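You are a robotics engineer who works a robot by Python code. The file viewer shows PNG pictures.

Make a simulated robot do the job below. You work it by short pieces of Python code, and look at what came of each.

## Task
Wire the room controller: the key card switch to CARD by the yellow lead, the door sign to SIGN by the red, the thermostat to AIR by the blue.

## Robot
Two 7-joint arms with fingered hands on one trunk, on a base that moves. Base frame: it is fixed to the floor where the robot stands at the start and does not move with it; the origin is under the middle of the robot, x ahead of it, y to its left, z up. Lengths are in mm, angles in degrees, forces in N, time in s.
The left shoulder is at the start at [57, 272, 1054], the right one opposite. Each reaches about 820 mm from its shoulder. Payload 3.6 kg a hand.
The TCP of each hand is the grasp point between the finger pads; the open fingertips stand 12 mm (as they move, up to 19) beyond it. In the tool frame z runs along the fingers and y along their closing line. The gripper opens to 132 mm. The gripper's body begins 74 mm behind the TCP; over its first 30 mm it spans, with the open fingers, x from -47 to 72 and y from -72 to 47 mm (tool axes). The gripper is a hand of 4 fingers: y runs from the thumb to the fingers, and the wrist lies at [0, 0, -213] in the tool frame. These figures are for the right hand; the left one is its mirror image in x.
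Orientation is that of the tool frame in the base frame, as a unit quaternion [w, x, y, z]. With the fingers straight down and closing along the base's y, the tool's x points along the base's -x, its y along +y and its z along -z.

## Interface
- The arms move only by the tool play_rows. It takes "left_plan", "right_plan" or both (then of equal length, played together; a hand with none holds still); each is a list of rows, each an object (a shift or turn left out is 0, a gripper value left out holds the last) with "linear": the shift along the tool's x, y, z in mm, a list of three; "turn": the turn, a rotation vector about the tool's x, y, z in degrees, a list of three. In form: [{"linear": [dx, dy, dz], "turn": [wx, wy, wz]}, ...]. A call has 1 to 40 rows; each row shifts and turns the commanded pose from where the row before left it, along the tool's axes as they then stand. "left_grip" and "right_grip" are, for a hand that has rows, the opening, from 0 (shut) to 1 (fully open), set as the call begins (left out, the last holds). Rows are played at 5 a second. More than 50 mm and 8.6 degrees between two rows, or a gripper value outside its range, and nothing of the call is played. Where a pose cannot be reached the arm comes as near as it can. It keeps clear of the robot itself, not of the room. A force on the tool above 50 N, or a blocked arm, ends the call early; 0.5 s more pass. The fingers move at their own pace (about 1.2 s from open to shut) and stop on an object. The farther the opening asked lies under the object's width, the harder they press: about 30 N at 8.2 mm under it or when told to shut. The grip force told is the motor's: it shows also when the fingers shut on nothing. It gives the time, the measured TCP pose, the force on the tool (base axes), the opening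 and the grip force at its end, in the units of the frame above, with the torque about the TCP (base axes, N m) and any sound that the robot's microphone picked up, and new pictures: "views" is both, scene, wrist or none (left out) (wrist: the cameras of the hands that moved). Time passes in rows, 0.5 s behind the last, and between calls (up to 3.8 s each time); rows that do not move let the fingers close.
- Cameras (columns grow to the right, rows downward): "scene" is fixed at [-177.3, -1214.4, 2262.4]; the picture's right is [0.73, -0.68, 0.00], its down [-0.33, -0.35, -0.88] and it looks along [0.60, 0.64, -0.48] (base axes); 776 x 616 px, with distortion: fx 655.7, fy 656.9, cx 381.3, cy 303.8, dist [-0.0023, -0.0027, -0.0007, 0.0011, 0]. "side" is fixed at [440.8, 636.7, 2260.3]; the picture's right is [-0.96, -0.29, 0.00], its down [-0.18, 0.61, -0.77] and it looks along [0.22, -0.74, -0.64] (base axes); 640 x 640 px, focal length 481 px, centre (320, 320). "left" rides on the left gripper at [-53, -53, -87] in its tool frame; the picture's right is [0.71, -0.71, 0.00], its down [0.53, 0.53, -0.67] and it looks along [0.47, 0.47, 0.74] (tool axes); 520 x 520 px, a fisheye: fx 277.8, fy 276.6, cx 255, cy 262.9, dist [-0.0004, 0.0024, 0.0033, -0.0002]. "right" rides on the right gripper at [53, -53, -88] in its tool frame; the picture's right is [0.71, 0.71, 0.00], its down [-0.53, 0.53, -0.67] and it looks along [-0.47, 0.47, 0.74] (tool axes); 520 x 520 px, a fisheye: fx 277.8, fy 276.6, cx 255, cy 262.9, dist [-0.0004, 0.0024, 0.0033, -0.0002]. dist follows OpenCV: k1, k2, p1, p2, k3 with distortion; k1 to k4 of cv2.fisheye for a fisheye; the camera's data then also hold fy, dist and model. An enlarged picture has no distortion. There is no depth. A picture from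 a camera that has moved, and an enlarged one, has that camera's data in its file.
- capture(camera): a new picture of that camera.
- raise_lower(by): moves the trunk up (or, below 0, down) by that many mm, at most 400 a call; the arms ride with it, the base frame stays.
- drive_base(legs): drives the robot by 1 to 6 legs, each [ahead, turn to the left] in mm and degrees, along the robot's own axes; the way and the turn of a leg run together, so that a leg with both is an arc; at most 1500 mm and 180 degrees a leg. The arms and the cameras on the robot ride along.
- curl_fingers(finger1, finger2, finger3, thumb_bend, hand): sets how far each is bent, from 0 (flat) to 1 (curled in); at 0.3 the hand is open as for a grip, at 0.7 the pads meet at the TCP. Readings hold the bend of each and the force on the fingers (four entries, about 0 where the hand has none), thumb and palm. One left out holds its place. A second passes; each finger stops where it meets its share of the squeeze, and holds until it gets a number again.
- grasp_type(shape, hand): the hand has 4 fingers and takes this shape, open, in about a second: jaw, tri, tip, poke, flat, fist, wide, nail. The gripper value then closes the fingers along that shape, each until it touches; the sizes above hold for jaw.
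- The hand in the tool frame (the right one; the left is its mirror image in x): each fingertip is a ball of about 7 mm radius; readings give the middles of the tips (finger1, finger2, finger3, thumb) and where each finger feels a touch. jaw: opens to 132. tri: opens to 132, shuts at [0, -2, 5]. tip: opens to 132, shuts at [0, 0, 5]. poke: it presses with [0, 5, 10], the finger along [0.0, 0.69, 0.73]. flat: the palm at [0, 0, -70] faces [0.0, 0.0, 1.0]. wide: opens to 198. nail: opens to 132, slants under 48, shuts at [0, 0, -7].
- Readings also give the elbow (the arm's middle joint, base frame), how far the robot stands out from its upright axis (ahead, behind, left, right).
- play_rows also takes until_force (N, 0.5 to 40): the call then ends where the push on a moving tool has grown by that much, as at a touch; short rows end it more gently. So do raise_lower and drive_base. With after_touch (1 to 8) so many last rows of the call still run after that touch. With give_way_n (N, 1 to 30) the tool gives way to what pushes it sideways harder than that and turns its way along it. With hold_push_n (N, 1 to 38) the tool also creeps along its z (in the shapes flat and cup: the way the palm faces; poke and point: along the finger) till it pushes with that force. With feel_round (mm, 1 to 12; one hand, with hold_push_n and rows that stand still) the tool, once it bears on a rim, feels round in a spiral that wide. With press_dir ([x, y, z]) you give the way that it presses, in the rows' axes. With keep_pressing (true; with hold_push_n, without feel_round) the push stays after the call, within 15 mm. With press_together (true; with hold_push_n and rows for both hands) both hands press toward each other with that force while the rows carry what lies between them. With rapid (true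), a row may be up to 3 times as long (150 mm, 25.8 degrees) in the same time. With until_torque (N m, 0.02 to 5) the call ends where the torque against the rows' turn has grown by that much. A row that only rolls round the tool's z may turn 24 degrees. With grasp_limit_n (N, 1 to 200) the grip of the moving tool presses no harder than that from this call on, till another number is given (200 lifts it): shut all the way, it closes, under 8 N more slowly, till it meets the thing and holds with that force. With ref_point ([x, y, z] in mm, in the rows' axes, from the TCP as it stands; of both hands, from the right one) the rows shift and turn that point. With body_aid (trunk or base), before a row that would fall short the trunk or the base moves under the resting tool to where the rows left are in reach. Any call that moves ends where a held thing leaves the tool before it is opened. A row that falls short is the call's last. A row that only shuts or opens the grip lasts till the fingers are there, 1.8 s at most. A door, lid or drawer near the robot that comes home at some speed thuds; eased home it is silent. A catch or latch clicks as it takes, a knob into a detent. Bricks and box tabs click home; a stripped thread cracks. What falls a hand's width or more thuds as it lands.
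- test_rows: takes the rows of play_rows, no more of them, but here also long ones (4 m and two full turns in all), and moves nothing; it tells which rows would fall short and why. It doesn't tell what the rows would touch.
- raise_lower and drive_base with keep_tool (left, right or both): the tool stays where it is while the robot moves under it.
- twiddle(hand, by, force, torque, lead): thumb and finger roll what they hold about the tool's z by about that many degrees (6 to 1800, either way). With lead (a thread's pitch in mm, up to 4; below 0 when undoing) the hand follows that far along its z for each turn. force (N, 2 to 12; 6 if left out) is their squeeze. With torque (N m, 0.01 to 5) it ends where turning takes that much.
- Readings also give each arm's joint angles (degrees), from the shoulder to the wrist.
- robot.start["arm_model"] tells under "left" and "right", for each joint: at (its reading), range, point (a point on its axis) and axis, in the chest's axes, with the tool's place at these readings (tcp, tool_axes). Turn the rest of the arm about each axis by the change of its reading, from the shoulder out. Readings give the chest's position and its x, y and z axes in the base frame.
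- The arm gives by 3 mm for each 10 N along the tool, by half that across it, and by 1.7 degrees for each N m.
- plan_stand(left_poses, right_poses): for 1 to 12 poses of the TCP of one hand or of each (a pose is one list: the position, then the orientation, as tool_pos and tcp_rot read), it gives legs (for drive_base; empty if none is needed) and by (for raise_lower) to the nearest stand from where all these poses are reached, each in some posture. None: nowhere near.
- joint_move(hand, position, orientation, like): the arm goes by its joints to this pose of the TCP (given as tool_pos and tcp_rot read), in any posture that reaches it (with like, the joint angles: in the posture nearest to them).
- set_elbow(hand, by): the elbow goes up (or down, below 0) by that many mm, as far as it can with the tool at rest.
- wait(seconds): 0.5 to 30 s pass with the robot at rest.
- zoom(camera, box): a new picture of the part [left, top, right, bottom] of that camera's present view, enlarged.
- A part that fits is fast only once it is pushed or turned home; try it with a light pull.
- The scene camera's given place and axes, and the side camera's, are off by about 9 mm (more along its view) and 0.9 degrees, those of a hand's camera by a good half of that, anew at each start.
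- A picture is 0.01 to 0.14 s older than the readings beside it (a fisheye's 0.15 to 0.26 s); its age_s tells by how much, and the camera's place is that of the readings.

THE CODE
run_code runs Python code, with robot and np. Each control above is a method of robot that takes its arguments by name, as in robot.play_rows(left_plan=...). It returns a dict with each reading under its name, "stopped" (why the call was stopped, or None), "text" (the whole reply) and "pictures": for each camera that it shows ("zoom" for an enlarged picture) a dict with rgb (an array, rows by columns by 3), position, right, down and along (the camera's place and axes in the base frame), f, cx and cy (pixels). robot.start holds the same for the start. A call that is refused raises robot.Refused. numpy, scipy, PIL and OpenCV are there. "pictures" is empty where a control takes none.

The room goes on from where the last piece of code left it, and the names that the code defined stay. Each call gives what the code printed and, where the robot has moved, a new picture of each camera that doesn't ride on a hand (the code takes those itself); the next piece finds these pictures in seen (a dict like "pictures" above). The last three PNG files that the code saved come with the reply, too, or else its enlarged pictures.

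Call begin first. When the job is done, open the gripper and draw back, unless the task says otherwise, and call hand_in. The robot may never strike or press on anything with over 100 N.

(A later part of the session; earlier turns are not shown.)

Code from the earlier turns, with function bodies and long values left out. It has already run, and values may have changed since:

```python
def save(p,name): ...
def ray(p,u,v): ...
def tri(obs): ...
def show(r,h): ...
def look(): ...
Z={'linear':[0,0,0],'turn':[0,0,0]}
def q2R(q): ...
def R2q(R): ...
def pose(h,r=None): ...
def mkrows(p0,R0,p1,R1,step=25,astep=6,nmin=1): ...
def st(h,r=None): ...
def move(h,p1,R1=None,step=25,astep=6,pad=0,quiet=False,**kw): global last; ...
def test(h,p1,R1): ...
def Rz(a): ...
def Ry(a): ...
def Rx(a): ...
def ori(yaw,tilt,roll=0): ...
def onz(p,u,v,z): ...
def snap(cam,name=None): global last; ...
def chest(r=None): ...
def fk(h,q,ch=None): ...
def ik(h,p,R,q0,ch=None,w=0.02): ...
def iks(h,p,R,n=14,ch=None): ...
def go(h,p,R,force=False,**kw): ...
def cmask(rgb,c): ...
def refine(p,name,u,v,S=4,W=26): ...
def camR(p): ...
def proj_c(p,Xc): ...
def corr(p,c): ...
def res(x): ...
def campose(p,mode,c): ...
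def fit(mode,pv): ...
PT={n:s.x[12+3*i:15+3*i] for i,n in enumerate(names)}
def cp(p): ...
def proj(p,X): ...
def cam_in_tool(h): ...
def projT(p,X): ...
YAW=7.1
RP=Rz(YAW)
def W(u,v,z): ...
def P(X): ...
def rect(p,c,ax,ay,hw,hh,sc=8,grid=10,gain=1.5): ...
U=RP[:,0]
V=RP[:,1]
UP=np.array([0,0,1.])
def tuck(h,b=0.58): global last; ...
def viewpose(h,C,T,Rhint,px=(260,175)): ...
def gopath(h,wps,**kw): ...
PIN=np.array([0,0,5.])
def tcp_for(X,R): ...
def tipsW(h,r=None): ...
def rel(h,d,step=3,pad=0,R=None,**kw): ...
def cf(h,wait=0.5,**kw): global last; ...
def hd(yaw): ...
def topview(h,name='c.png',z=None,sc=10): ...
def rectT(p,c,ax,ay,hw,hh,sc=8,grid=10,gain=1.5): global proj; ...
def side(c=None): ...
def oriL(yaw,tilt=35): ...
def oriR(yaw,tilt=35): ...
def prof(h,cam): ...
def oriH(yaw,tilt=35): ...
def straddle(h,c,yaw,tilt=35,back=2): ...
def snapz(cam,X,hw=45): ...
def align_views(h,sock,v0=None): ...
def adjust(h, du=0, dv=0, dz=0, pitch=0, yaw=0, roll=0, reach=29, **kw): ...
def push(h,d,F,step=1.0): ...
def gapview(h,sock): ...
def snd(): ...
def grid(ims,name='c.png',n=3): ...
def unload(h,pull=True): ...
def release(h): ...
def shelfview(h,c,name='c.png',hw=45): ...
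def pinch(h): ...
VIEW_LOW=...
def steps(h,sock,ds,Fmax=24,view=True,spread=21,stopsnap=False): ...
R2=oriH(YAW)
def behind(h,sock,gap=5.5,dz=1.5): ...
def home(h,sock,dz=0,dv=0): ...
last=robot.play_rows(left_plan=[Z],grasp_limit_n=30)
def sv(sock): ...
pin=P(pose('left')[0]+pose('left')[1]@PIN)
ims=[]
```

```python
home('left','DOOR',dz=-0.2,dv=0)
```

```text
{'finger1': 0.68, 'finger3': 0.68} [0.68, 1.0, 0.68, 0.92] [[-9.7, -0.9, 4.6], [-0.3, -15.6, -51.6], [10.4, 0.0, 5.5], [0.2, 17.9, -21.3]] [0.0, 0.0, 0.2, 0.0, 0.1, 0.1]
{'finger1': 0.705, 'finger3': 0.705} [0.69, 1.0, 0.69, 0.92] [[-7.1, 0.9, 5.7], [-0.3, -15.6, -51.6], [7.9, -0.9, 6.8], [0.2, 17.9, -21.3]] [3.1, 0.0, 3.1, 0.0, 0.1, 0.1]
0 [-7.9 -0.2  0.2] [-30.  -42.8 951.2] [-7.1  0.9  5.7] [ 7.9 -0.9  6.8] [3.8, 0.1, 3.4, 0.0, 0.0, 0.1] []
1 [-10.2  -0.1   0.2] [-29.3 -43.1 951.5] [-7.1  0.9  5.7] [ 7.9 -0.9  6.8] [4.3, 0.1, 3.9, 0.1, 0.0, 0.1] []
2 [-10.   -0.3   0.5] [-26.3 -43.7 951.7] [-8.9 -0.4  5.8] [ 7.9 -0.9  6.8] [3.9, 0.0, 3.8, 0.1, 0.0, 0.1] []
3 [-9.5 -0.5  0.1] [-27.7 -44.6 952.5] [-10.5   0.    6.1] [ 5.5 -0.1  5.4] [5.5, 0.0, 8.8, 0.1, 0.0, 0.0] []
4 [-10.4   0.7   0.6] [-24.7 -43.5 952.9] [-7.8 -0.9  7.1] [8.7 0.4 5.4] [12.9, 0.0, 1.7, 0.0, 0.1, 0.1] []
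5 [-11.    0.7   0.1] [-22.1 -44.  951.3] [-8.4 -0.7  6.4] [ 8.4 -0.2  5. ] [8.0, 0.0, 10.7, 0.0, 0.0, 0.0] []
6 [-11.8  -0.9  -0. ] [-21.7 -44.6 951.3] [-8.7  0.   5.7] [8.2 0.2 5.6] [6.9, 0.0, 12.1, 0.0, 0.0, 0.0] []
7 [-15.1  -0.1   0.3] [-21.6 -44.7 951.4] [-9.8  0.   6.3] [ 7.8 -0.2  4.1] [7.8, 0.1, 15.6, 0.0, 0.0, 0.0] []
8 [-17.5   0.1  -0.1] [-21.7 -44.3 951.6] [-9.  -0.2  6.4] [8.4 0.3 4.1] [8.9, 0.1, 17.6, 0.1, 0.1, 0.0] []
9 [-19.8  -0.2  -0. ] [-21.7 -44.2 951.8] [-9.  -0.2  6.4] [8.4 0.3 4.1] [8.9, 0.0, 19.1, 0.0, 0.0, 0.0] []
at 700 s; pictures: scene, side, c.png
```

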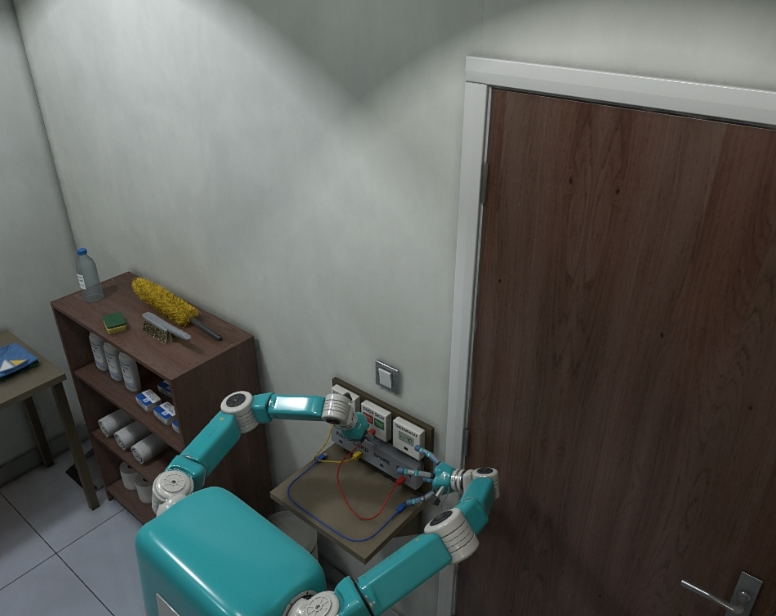

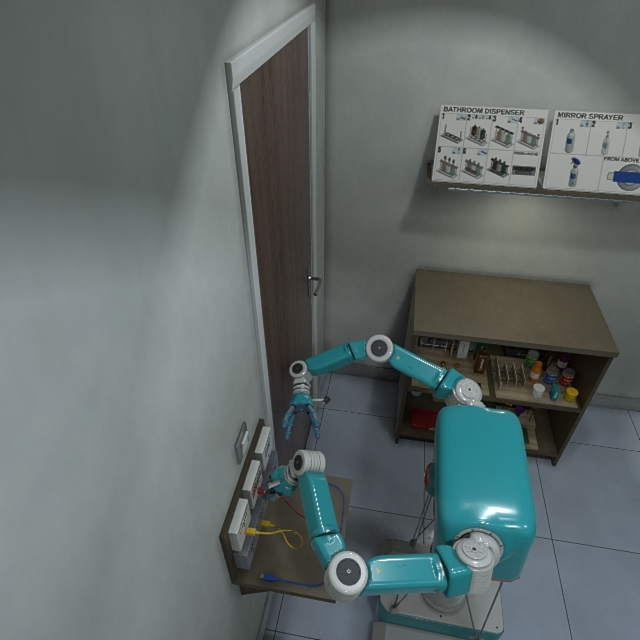

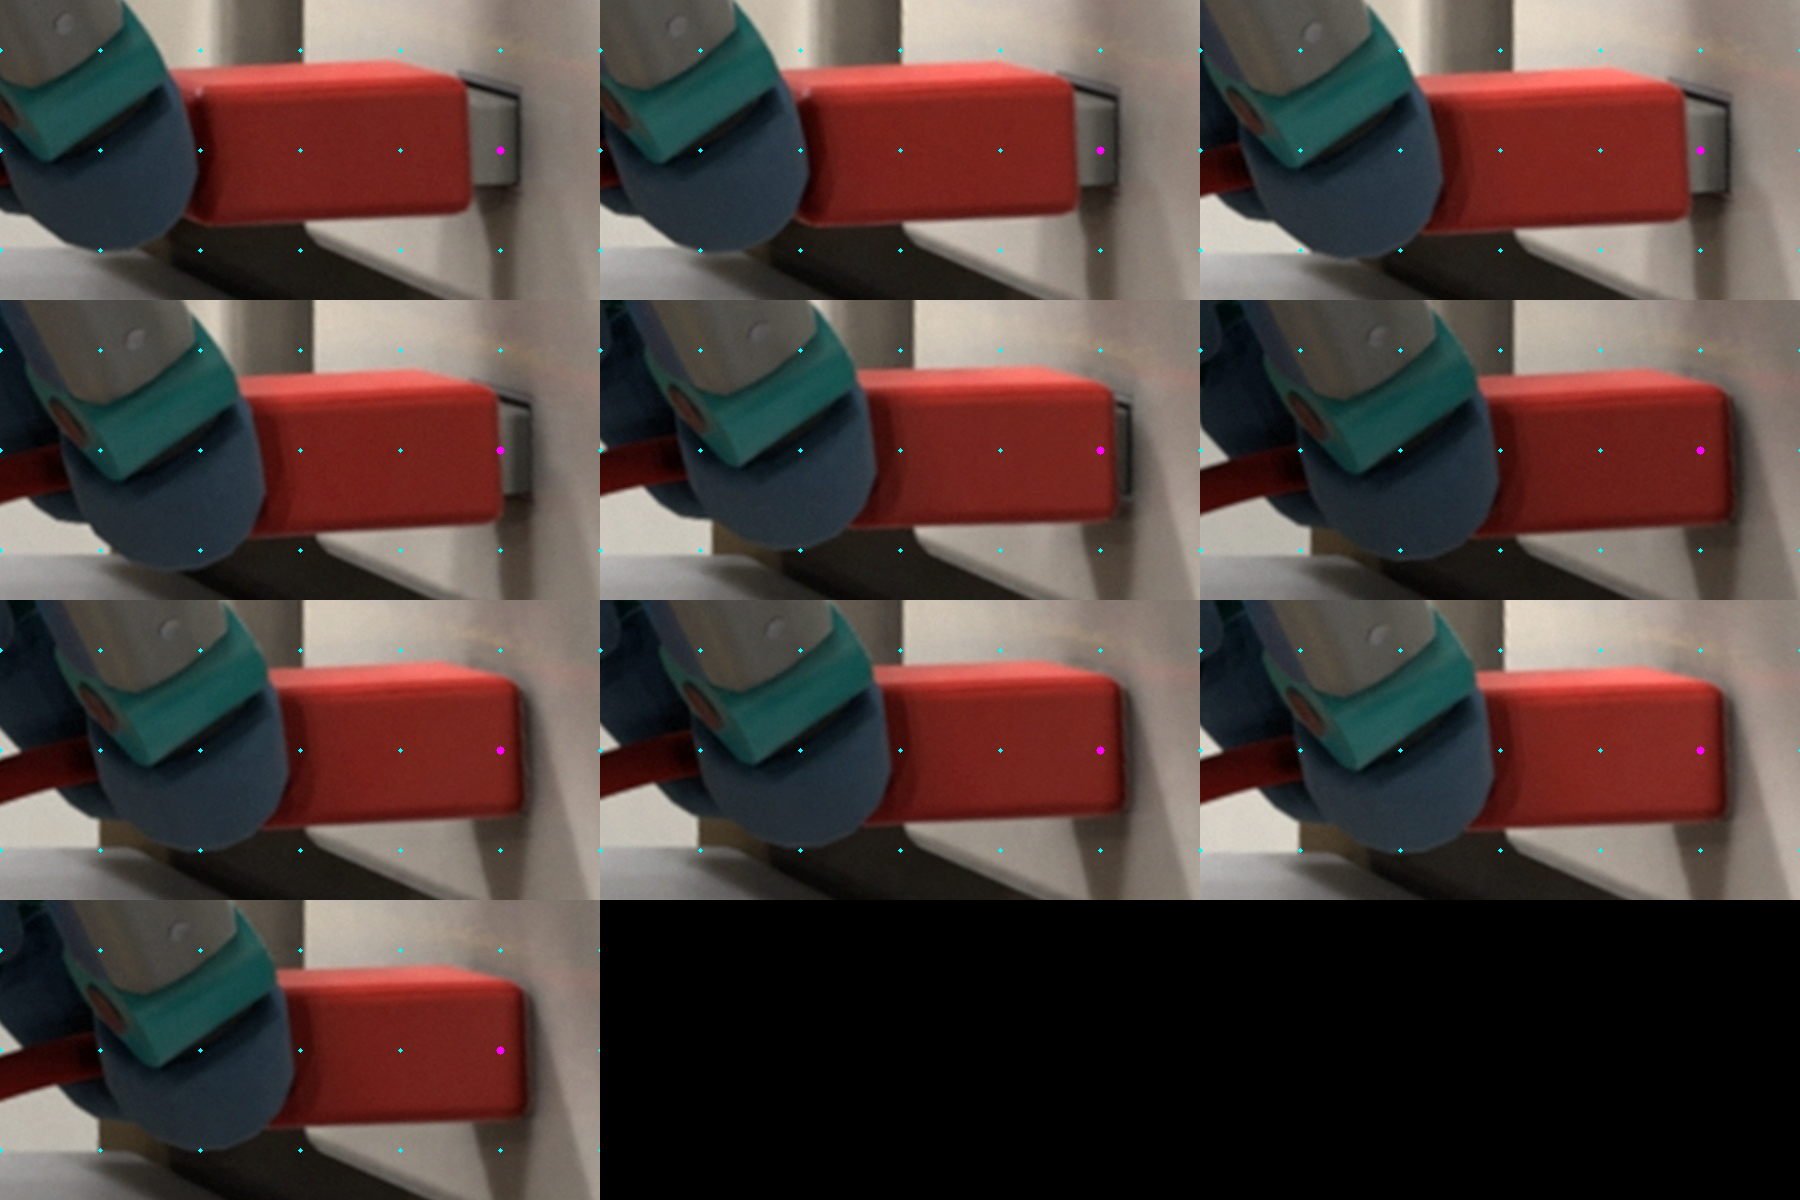

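```python
heard=[]
if not hasattr(robot,'_wrapped'):
    pass
_snap=snap
def snap(cam,name=None):
    p=_snap(cam,name)
    if snd(): print('   (during wait)',snd())
    return p
ims=[]
for k in range(12):
    F=RP.T@np.array(last['left_mean force'])
    if F[0]>4: break
    rel('left',-U*min(3,max(1.2,-F[0]*0.3)),step=1,pad=2,quiet=True)
    F=RP.T@np.array(last['left_mean force']); print(F,P(pose('left')[0]+pose('left')[1]@PIN),snd(),last['left_finger forces'])
    if F[0]>-3: ims.append(gapview('left','DOOR'))
    if len(ims)>=6: break
grid(ims)
```

```text
[-14.644   0.151   0.26 ] [-21.344 -44.139 952.689] [] [7.8, 0.0, 16.4, 0.0, 0.1, 0.0]
[-10.218   0.164   0.68 ] [-21.504 -43.799 952.789] [] [6.9, 0.0, 13.0, 0.0, 0.0, 0.1]
[-2.458 -0.238  1.18 ] [-22.349 -42.683 952.805] [] [4.2, 0.1, 6.4, 0.0, 0.1, 0.0]
[0.629 0.597 1.38 ] [-22.72  -42.415 952.307] [] [5.0, 0.1, 3.5, 0.0, 0.0, 0.1]
[1.98  0.932 1.59 ] [-23.858 -42.699 951.209] [] [3.6, 0.0, 3.1, 0.0, 0.1, 0.0]
[2.875 0.831 0.94 ] [-23.647 -42.624 950.609] [] [3.2, 0.0, 2.5, 0.0, 0.0, 0.0]
[3.406 0.886 1.63 ] [-24.061 -42.667 950.305] [] [3.1, 0.0, 2.6, 0.0, 0.0, 0.1]
[3.52  0.186 2.22 ] [-24.754 -42.582 950.807] [] [2.7, 0.0, 2.8, 0.0, 0.1, 0.0]
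at 711 s; pictures: scene, side, c.png
```

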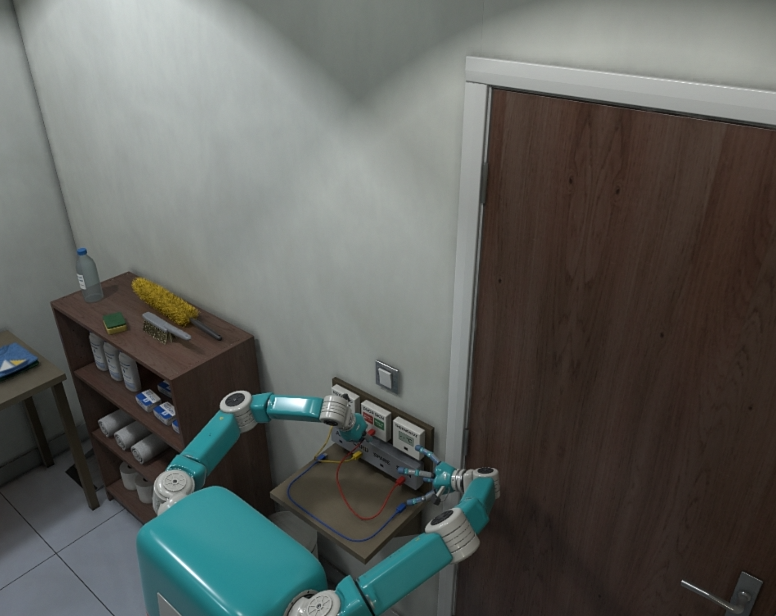

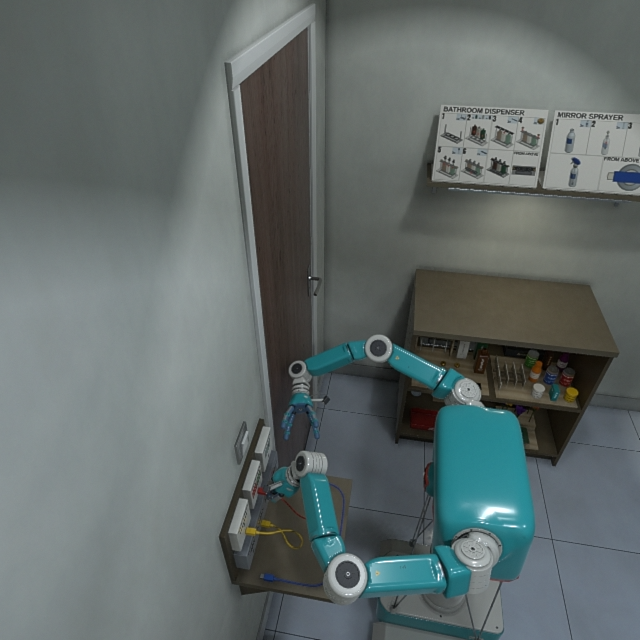

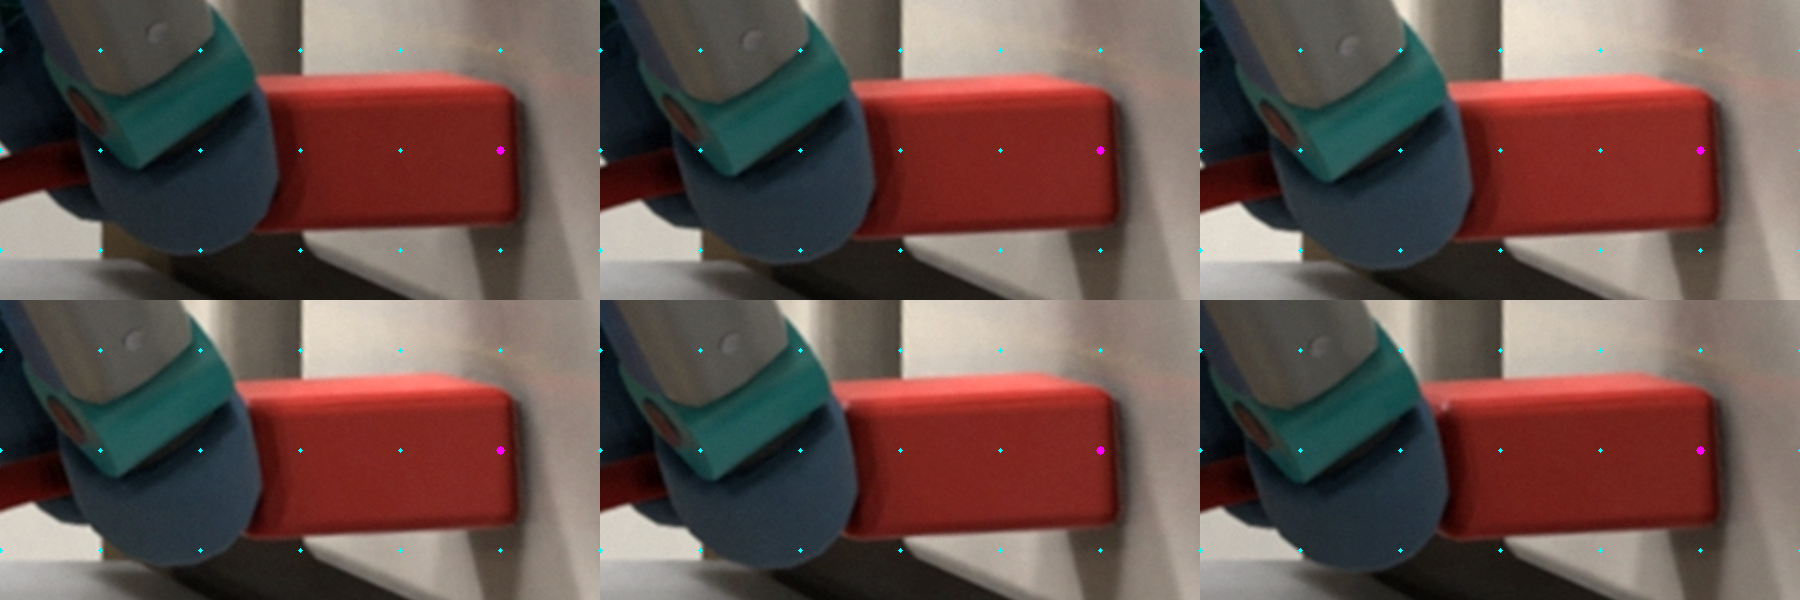

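```python
ims=[]
for du,dz in [(0,1.2),(0,1.0),(-1,0.3),(-1,0)]:
    adjust('left',du=du,dz=dz,step=0.8,pad=2,quiet=True); print(RP.T@np.array(last['left_mean force']),snd(),last['left_finger forces'])
    ims.append(gapview('left','DOOR'))
grid(ims,n=2)
```

```text
[2.847 0.119 0.11 ] [] [2.1, 0.0, 2.4, 0.0, 0.1, 0.0]
[-0.161 -0.403  0.51 ] [] [1.4, 0.1, 1.0, 0.0, 0.0, 0.0]
[0.303 0.003 0.02 ] [] [0.8, 0.0, 0.8, 0.0, 0.0, 0.0]
[ 1.832 -0.339  1.01 ] [] [0.6, 0.0, 1.4, 0.0, 0.0, 0.1]
at 718 s; pictures: scene, side, c.png
```

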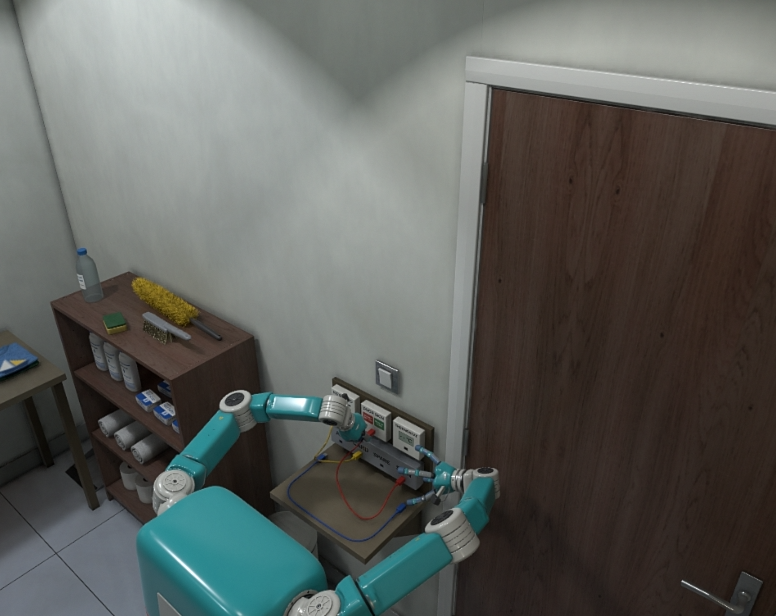

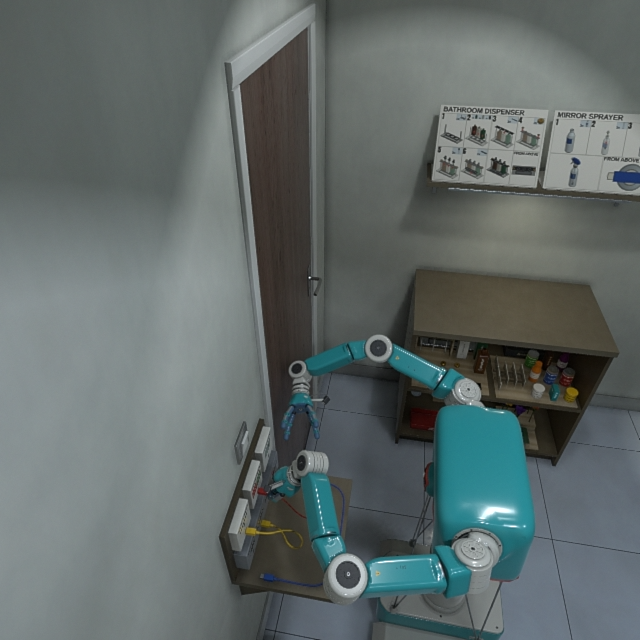

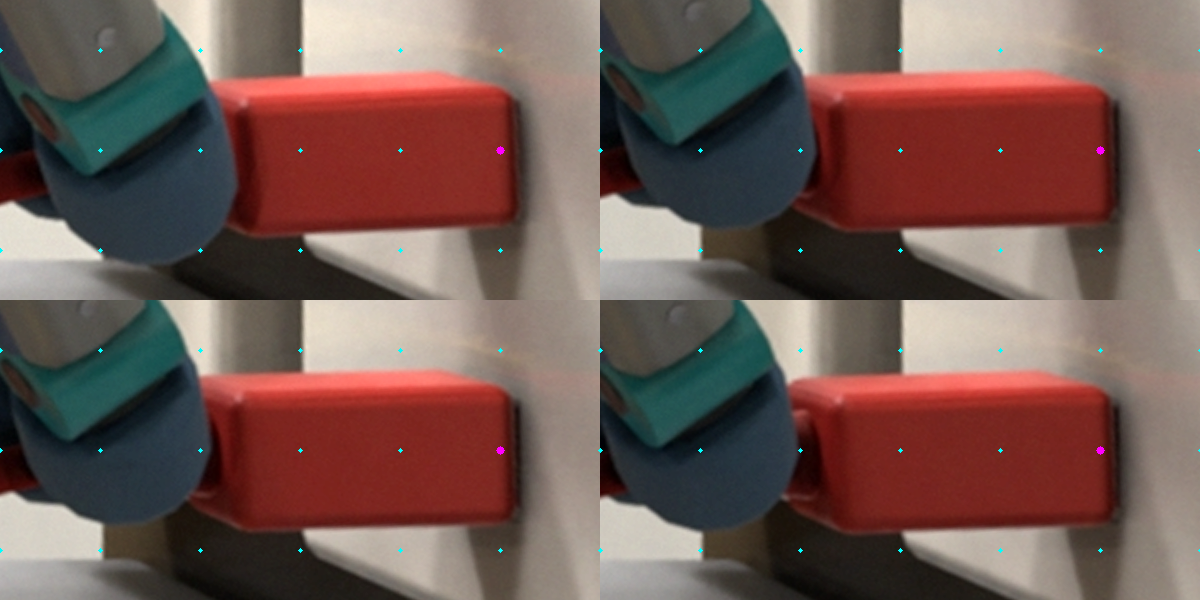

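```python
cf('left',finger1=0.66,finger3=0.66)
adjust('left',dz=-1.5,quiet=True)
cf('left',finger1=0.70,finger3=0.70)
steps('left','DOOR',[3,2.5,2,1.5,1.5,1.5],Fmax=9,view=False)
release('left')
a=gapview('left','DOOR'); b=gapview('left','KEY'); c=gapview('left','CARD'); grid([a,b,c],'c.png')
go('left',tcp_for(W(-130,-30,1010),R2),R2,step=20)
p=snap('left','b.png')
r=robot.zoom(camera='scene',box=[265,400,430,560]); save(r['pictures']['zoom'],'a.png')
```

```text
{'finger1': 0.66, 'finger3': 0.66} [0.66, 1.0, 0.66, 0.92] [[-14.5, -0.2, 4.2], [0.3, -17.0, -50.7], [14.0, 0.5, 5.2], [0.2, 17.9, -21.3]] [0.1, 0.1, 0.1, 0.0, 0.0, 0.1]
{'finger1': 0.7, 'finger3': 0.7} [0.69, 1.0, 0.69, 0.91] [[-7.6, 0.8, 5.9], [0.3, -17.0, -50.7], [7.6, 0.6, 6.0], [0.2, 17.9, -21.3]] [0.0, 0.0, 0.1, 0.0, 0.1, 0.0]
0 [-4.3  0.1  0.4] [-27.5 -43.3 951.6] [-7.   0.1  5.5] [ 7.7 -0.5  4.1] [1.8, 0.1, 1.6, 0.0, 0.0, 0.0] []
1 [-8.1  0.3  0.1] [-25.9 -42.5 953.2] [-7.2 -0.1  5.3] [ 7.7 -0.5  4.1] [2.3, 0.1, 2.4, 0.0, 0.1, 0.1] []
2 [-10.3   0.4   0.4] [-25.3 -42.4 952.9] [-7.2 -0.1  5.3] [ 7.7 -0.5  4.1] [2.9, 0.0, 3.1, 0.1, 0.0, 0.1] []
{'finger1': 0.6, 'finger3': 0.6} [0.6, 1.0, 0.6, 0.92] [[-23.0, -0.1, 5.1], [0.3, -17.0, -50.7], [22.3, 0.3, 4.2], [0.2, 17.9, -21.3]] [0.0, 0.0, 0.0, 0.1, 0.0, 0.0]
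left pos [796.5, -67.9, 985.7] F [0.6, -0.4, -0.9] w 25.0 ff [0.0, 0.1, 0.0, 0.0, 0.1, 0.0] stop None t 730.1
   err [ 2.008  1.683 -0.1  ] ang 0.2
left pos [698.9, -68.0, 1014.5] F [1.3, -0.5, -0.6] w 25.0 ff [0.0, 0.0, 0.0, 0.0, 0.0, 0.0] stop None t 733.1
   err [-2.711  0.033  0.404] ang 0.4
at 734 s; pictures: scene, side, c.png, b.png, a.png
```

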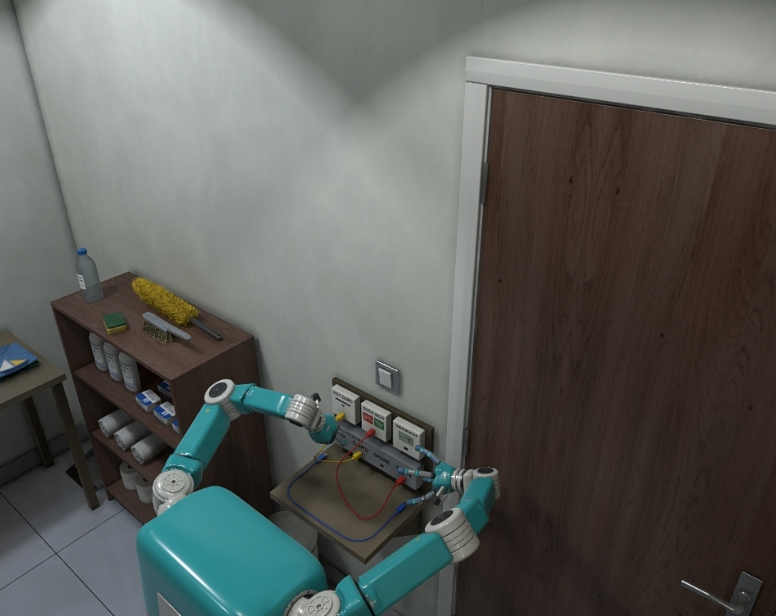

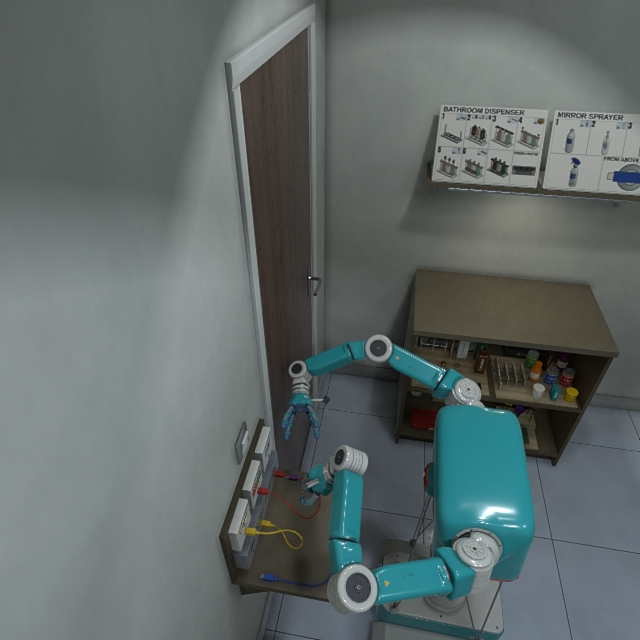

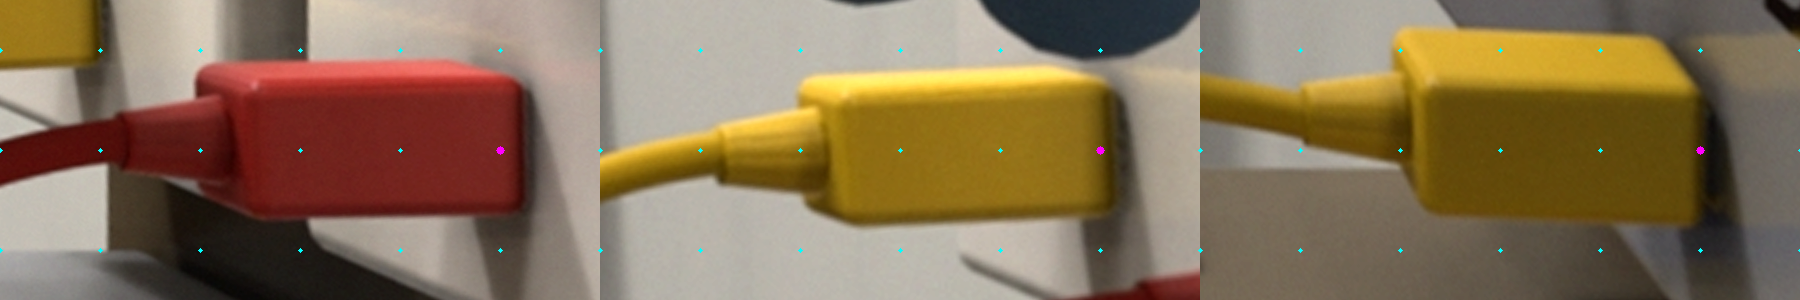

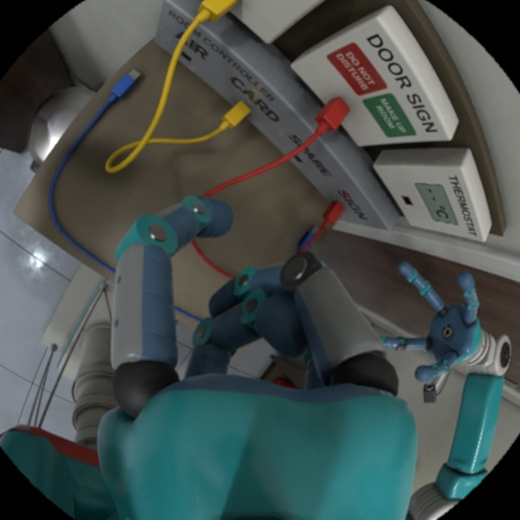

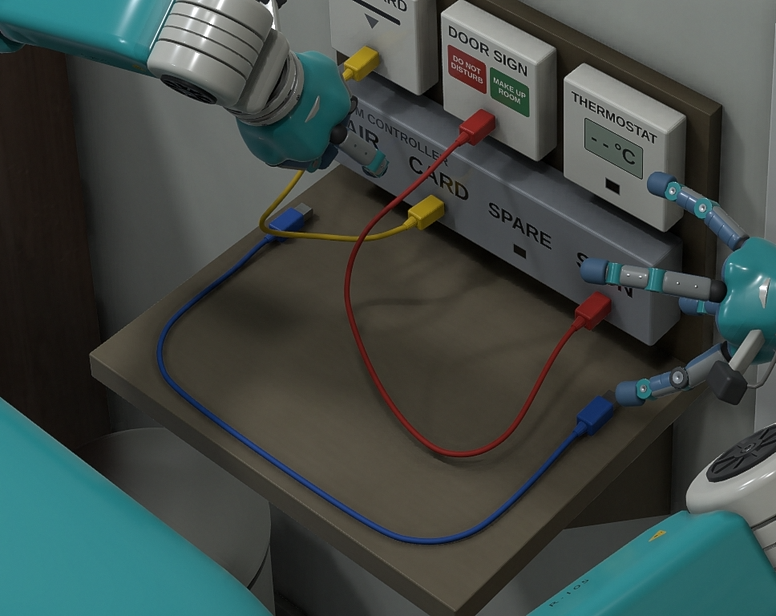

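```python
R4=oriH(YAW,43)
vp2,vR2=viewpose('right',W(-130,-375,945),W(-20,60,850),VIEW_LOW[1]); print(P(vp2))
go('right',vp2,vR2); print([P(t).round() for t in tipsW('right')])
go('left',tcp_for(W(-120,175,990),R2),R2,step=25)
go('left',tcp_for(W(-95,175,850),R4),R4,step=15)
go('left',tcp_for(W(-85,140,830),R4),R4,step=8)
z=shelfview('left',W(-52,125,793))
```

```text
[ -66.434 -278.468  924.204]
right pos [796.3, -305.5, 923.6] F [-0.2, 0.3, 0.2] w 132.2 ff [0.0, 0.1, 0.1, 0.0, 0.0, 0.0] stop None t 734.5
   err [-1.946  0.884 -0.604] ang 0.1
[array([-122., -268.,  972.]), array([ -22., -251.,  972.]), array([ -17., -276.,  873.]), array([-118., -295.,  873.])]
left pos [688.3, 134.8, 996.8] F [0.7, -0.3, 0.2] w 25.0 ff [0.1, 0.1, 0.0, 0.0, 0.1, 0.0] stop None t 737.2
   err [ 2.104 -1.831  2.704] ang 0.3
left pos [709.7, 141.0, 851.6] F [0.0, -0.3, 1.2] w 25.0 ff [0.1, 0.1, 0.0, 0.0, 0.1, 0.1] stop None t 739.6
   err [-0.766  1.346 -2.057] ang 0.2
left pos [723.7, 105.5, 835.4] F [0.3, 0.1, -0.4] w 25.0 ff [0.1, 0.0, 0.0, 0.0, 0.1, 0.0] stop None t 741.1
   err [-1.015 -0.658  1.743] ang 0.2
at 742 s; pictures: scene, side, c.png, b.png
```

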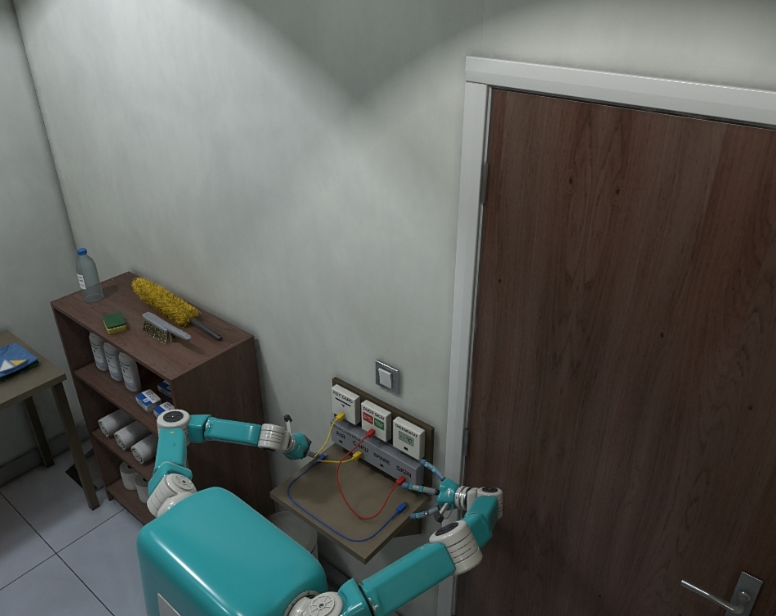

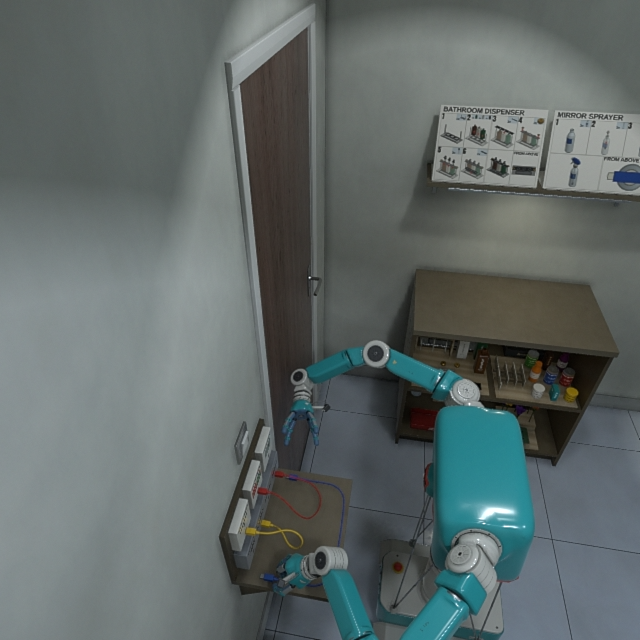

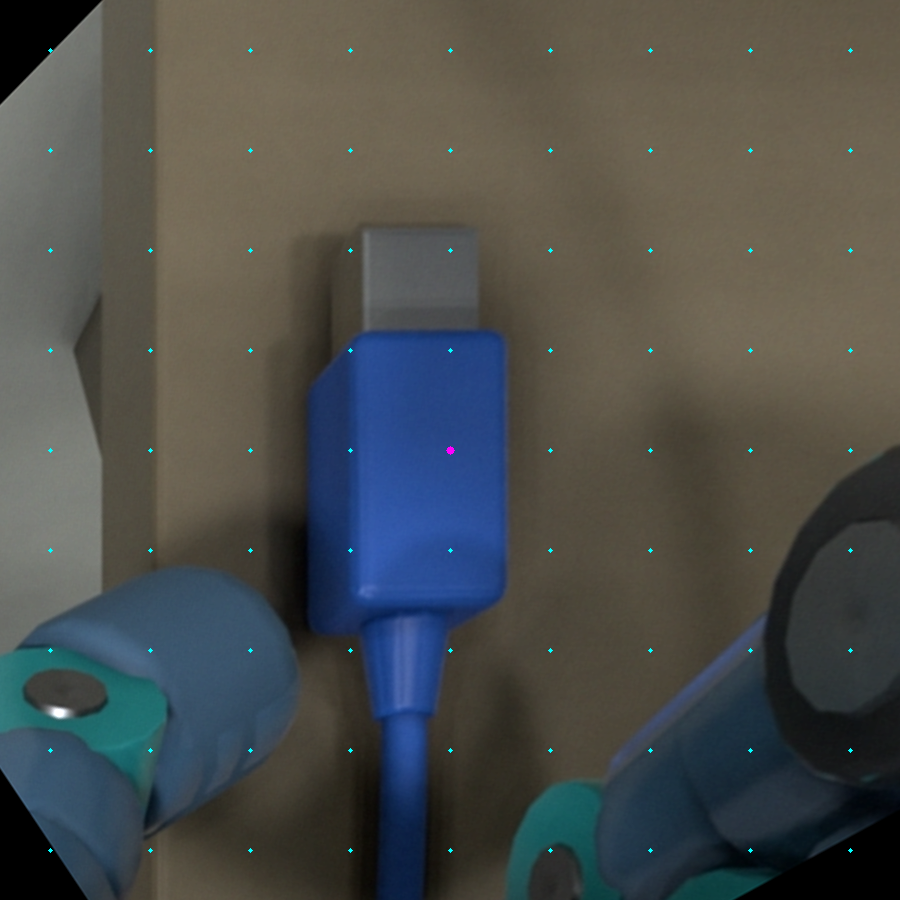

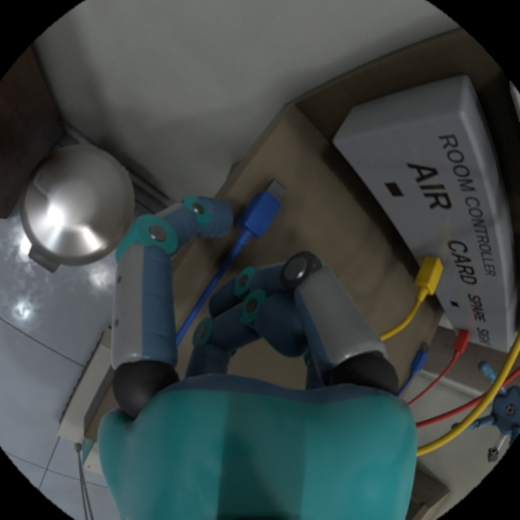

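```python
last=robot.play_rows(left_plan=[Z],grasp_limit_n=30)
straddle('left',W(-53,126,787),YAW,tilt=43,back=4.5)
rel('left',UP*1.0,pad=1)
topview('left');
ok=pinch('left')
if ok:
    rel('left',UP*15+V*3,step=5); show(last,'left')
    move('left',tcp_for(W(-50,140,850),R4),R4,step=6,until_force=3)
    if not last['stopped']: move('left',tcp_for(W(-48,86,850.5),R4),R4,step=4,until_force=3,pad=2)
    z=snapz('right',W(-60,60,900),70); save(z,'a.png')
    r=robot.zoom(camera='scene',box=[285,395,385,475]); save(r['pictures']['zoom'],'b.png')
```

```text
left pos [754.6, 96.6, 812.1] F [0.6, 0.5, -0.5] w 25.0 ff [0.0, 0.1, 0.0, 0.0, 0.0, 0.0] stop None t 743.2
   err [ 0.865  0.935 -3.557] ang 0.3
left pos [753.6, 94.2, 791.5] F [-1.8, -0.2, 2.3] w 25.0 ff [0.1, 0.0, 1.7, 0.1, 0.0, 0.0] stop stopped in row 14 (left hand): the force on the tool changed by as much as was asked; the commanded pose now lies on the row's line, as far along as the tool got t 747.5
   err [-0.135 -1.465  2.843] ang 0.2
tips [array([-57.661, 147.567, 787.877]), array([-58.576, 102.267, 788.201])]
left pos [754.7, 94.9, 792.2] F [0.3, 0.1, -0.8] w 25.0 ff [0.0, 0.0, 0.0, 0.0, 0.0, 0.0] stop None t 748.6
   err [ 1.1  0.7 -0.3] ang 0.2
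{'finger1': 0.635, 'finger3': 0.635} [0.63, 1.0, 0.63, 0.92] [[-17.8, -0.5, 5.1], [0.3, -17.0, -50.7], [18.1, -0.1, 4.7], [0.2, 17.9, -21.3]] [0.0, 0.0, 0.0, 0.1, 0.0, 0.1]
{'finger1': 0.655, 'finger3': 0.655} [0.65, 1.0, 0.65, 0.91] [[-14.5, 0.0, 5.0], [0.3, -17.0, -50.7], [14.8, -0.3, 4.6], [0.2, 17.9, -21.3]] [0.1, 0.0, 0.1, 0.0, 0.1, 0.1]
{'finger1': 0.67, 'finger3': 0.67} [0.67, 1.0, 0.66, 0.91] [[-13.4, -0.9, 5.3], [0.3, -17.0, -50.7], [13.3, -1.2, 5.9], [0.2, 17.9, -21.3]] [5.0, 0.0, 5.0, 0.1, 0.0, 0.0]
{'finger1': 0.69, 'finger3': 0.69} [0.64, 1.0, 0.65, 0.92] [[-13.1, -0.8, 9.7], [0.3, -17.0, -50.7], [11.4, -0.4, 9.3], [0.2, 17.9, -21.3]] [7.9, 0.0, 7.7, 0.0, 0.0, 0.0]
left pos [754.9, 97.2, 807.8] F [-0.3, 1.1, 0.4] w 23.0 ff [7.3, 0.0, 7.2, 0.0, 0.1, 0.1] stop None t 756.9
   err [ 1.671  0.923 -2.2  ] ang 0.1
left pos [754.9, 97.2, 807.8] w 23.0 bend [0.64, 1.0, 0.65, 0.92] tips [[-13.1, -0.8, 9.7], [0.3, -17.0, -50.7], [11.4, -0.4, 9.3], [0.2, 17.9, -21.3]] stop None
left pos [759.9, 111.5, 854.1] F [-0.7, 0.9, 0.4] w 23.0 ff [7.4, 0.0, 7.3, 0.0, 0.0, 0.0] stop None t 759.2
   err [0.453 1.016 0.443] ang 0.4
left pos [767.9, 57.7, 853.9] F [0.26, 0.1, -0.4] w 23.0 ff [7.3, 0.0, 7.2, 0.0, 0.1, 0.1] stop None t 762.8
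   err [-0.206  0.554 -0.257] ang 0.5
at 763 s; pictures: scene, side, c.png, a.png, b.png
```

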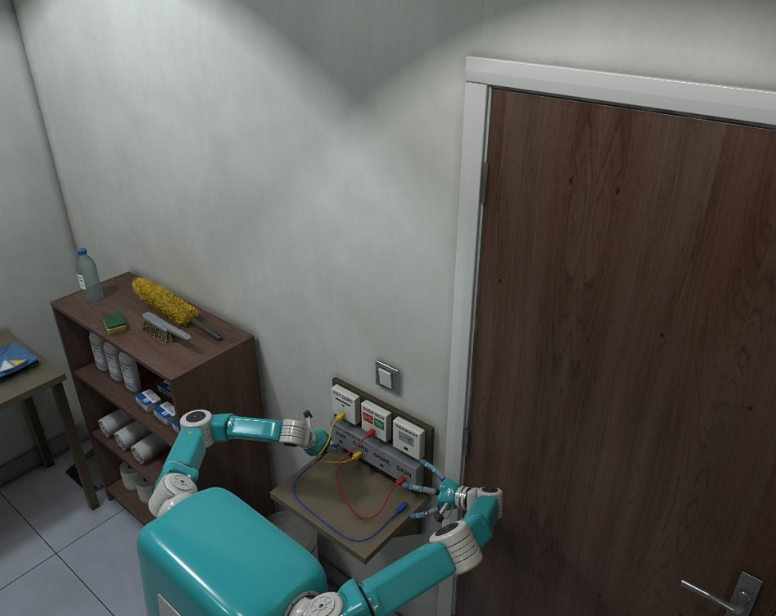

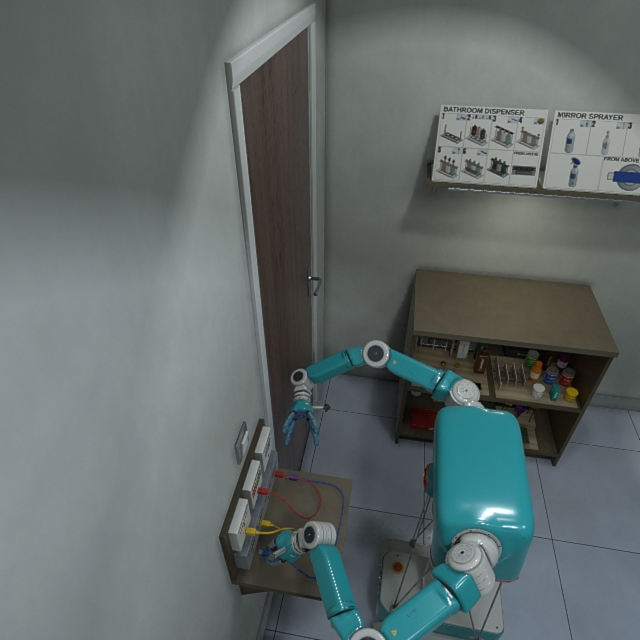

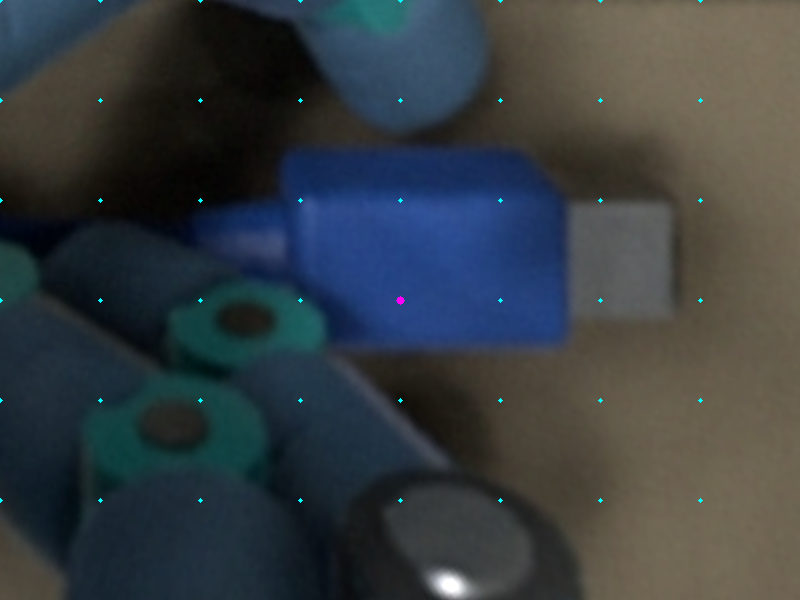

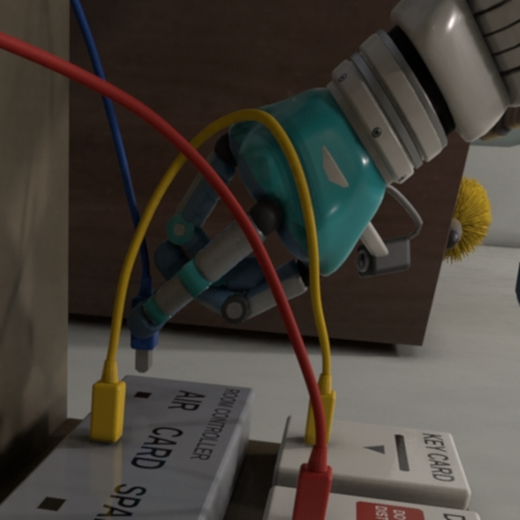

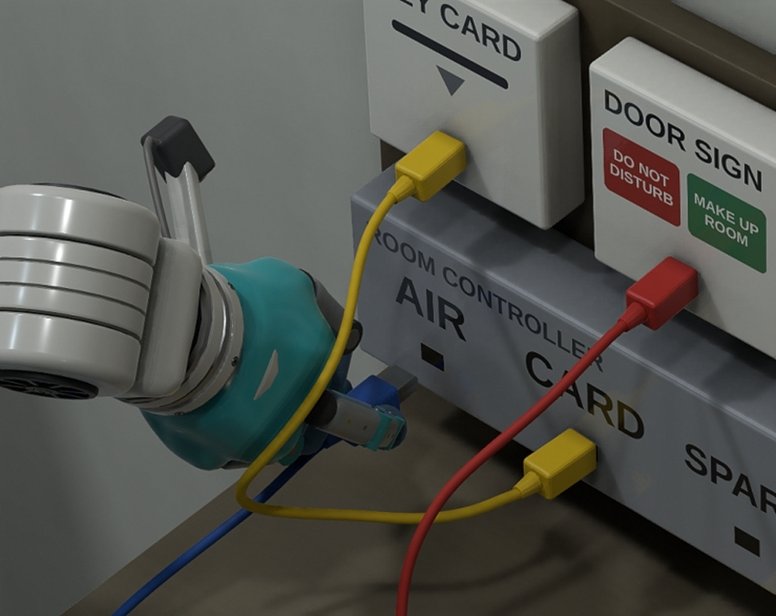

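```python
p,R=pose('left'); print(P(p)); print(P(pose('right')[0]))
print(last['text'])
```

```text
[-51.546  86.575 853.8  ]
[ -68.392 -277.635  923.   ]
time_s: 763.3
left_tool_pos: [767.9, 57.7, 853.8]
left_tcp_rot: [-0.271, 0.7, -0.615, 0.244]
left_ft_force: [0.3, -0.9, 0.5]
left_mean force: [-0.43, 0.37, -0.17]
left_ft_torque: [0.0, 0.05, -0.01]
left_gripper_width: 23.0
left_grip_force: 7.2
left_shape: fingers
left_bend: [0.64, 1.0, 0.65, 0.92]
left_finger forces: [7.1, 0.0, 7.1, 0.0, 0.1, 0.0]
left_fingertips: [[-13.1, -0.8, 9.7], [0.3, -17.0, -50.7], [11.4, -0.4, 9.3], [0.2, 17.9, -21.3]]
left_touch: [[-8.5, -0.1, 9.4], -, [8.2, 0.2, 8.7], -]
left_joint angles: [65.9, 61.4, -55.5, 112.2, -135.3, 75.0, 67.2]
left_elbow: [439.7, 262.3, 994.1]
right_tool_pos: [796.2, -305.8, 923.0]
right_tcp_rot: [-0.317, 0.195, 0.767, 0.524]
right_ft_force: [-0.3, 0.2, 0.6]
right_mean force: [-0.08, -0.02, -0.17]
right_ft_torque: [0.03, 0.02, 0.01]
right_gripper_width: 132.2
right_grip_force: 0.0
right_shape: jaw
right_bend: [0.3, 0.3, 0.3, 0.3]
right_finger forces: [0.0, 0.0, 0.1, 0.0, 0.1, 0.1]
right_fingertips: [[72.4, -0.1, 5.9], [1.0, 71.5, 5.5], [-71.4, 0.5, 5.6], [0.1, -73.5, 4.4]]
right_joint angles: [100.4, 44.7, -119.6, 57.1, -152.5, -75.5, -68.9]
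right_elbow: [604.3, -599.3, 1093.7]
trunk travel left (down, up): [-305.0, 371.0]
robot x, y, heading: [213.8, -261.7, 6.3]
stands out: [664.0, 257.0, 563.0, 456.0]
chest position: [233.9, -256.8, 1027.0]
chest axes: [[0.9894, 0.1109, -0.094], [-0.1114, 0.9938, 0.0], [0.0934, 0.0105, 0.9956]]
at 763 s; pictures: none, as the robot has not moved
```

```python
rel('left',U*7,step=2,pad=1,until_force=2.5)
zs,zt=align_views('left','AIR')
print(P(zs['position']))
```

```text
left pos [775.2, 59.0, 854.0] F [-1.1, 0.7, 0.4] w 23.0 ff [7.3, 0.0, 7.1, 0.1, 0.0, 0.0] stop None t 764.5
   err [0.354 0.435 0.2  ] ang 0.0
[-127.316 -373.689  945.5  ]
at 766 s; pictures: scene, side, a.png, b.png
```

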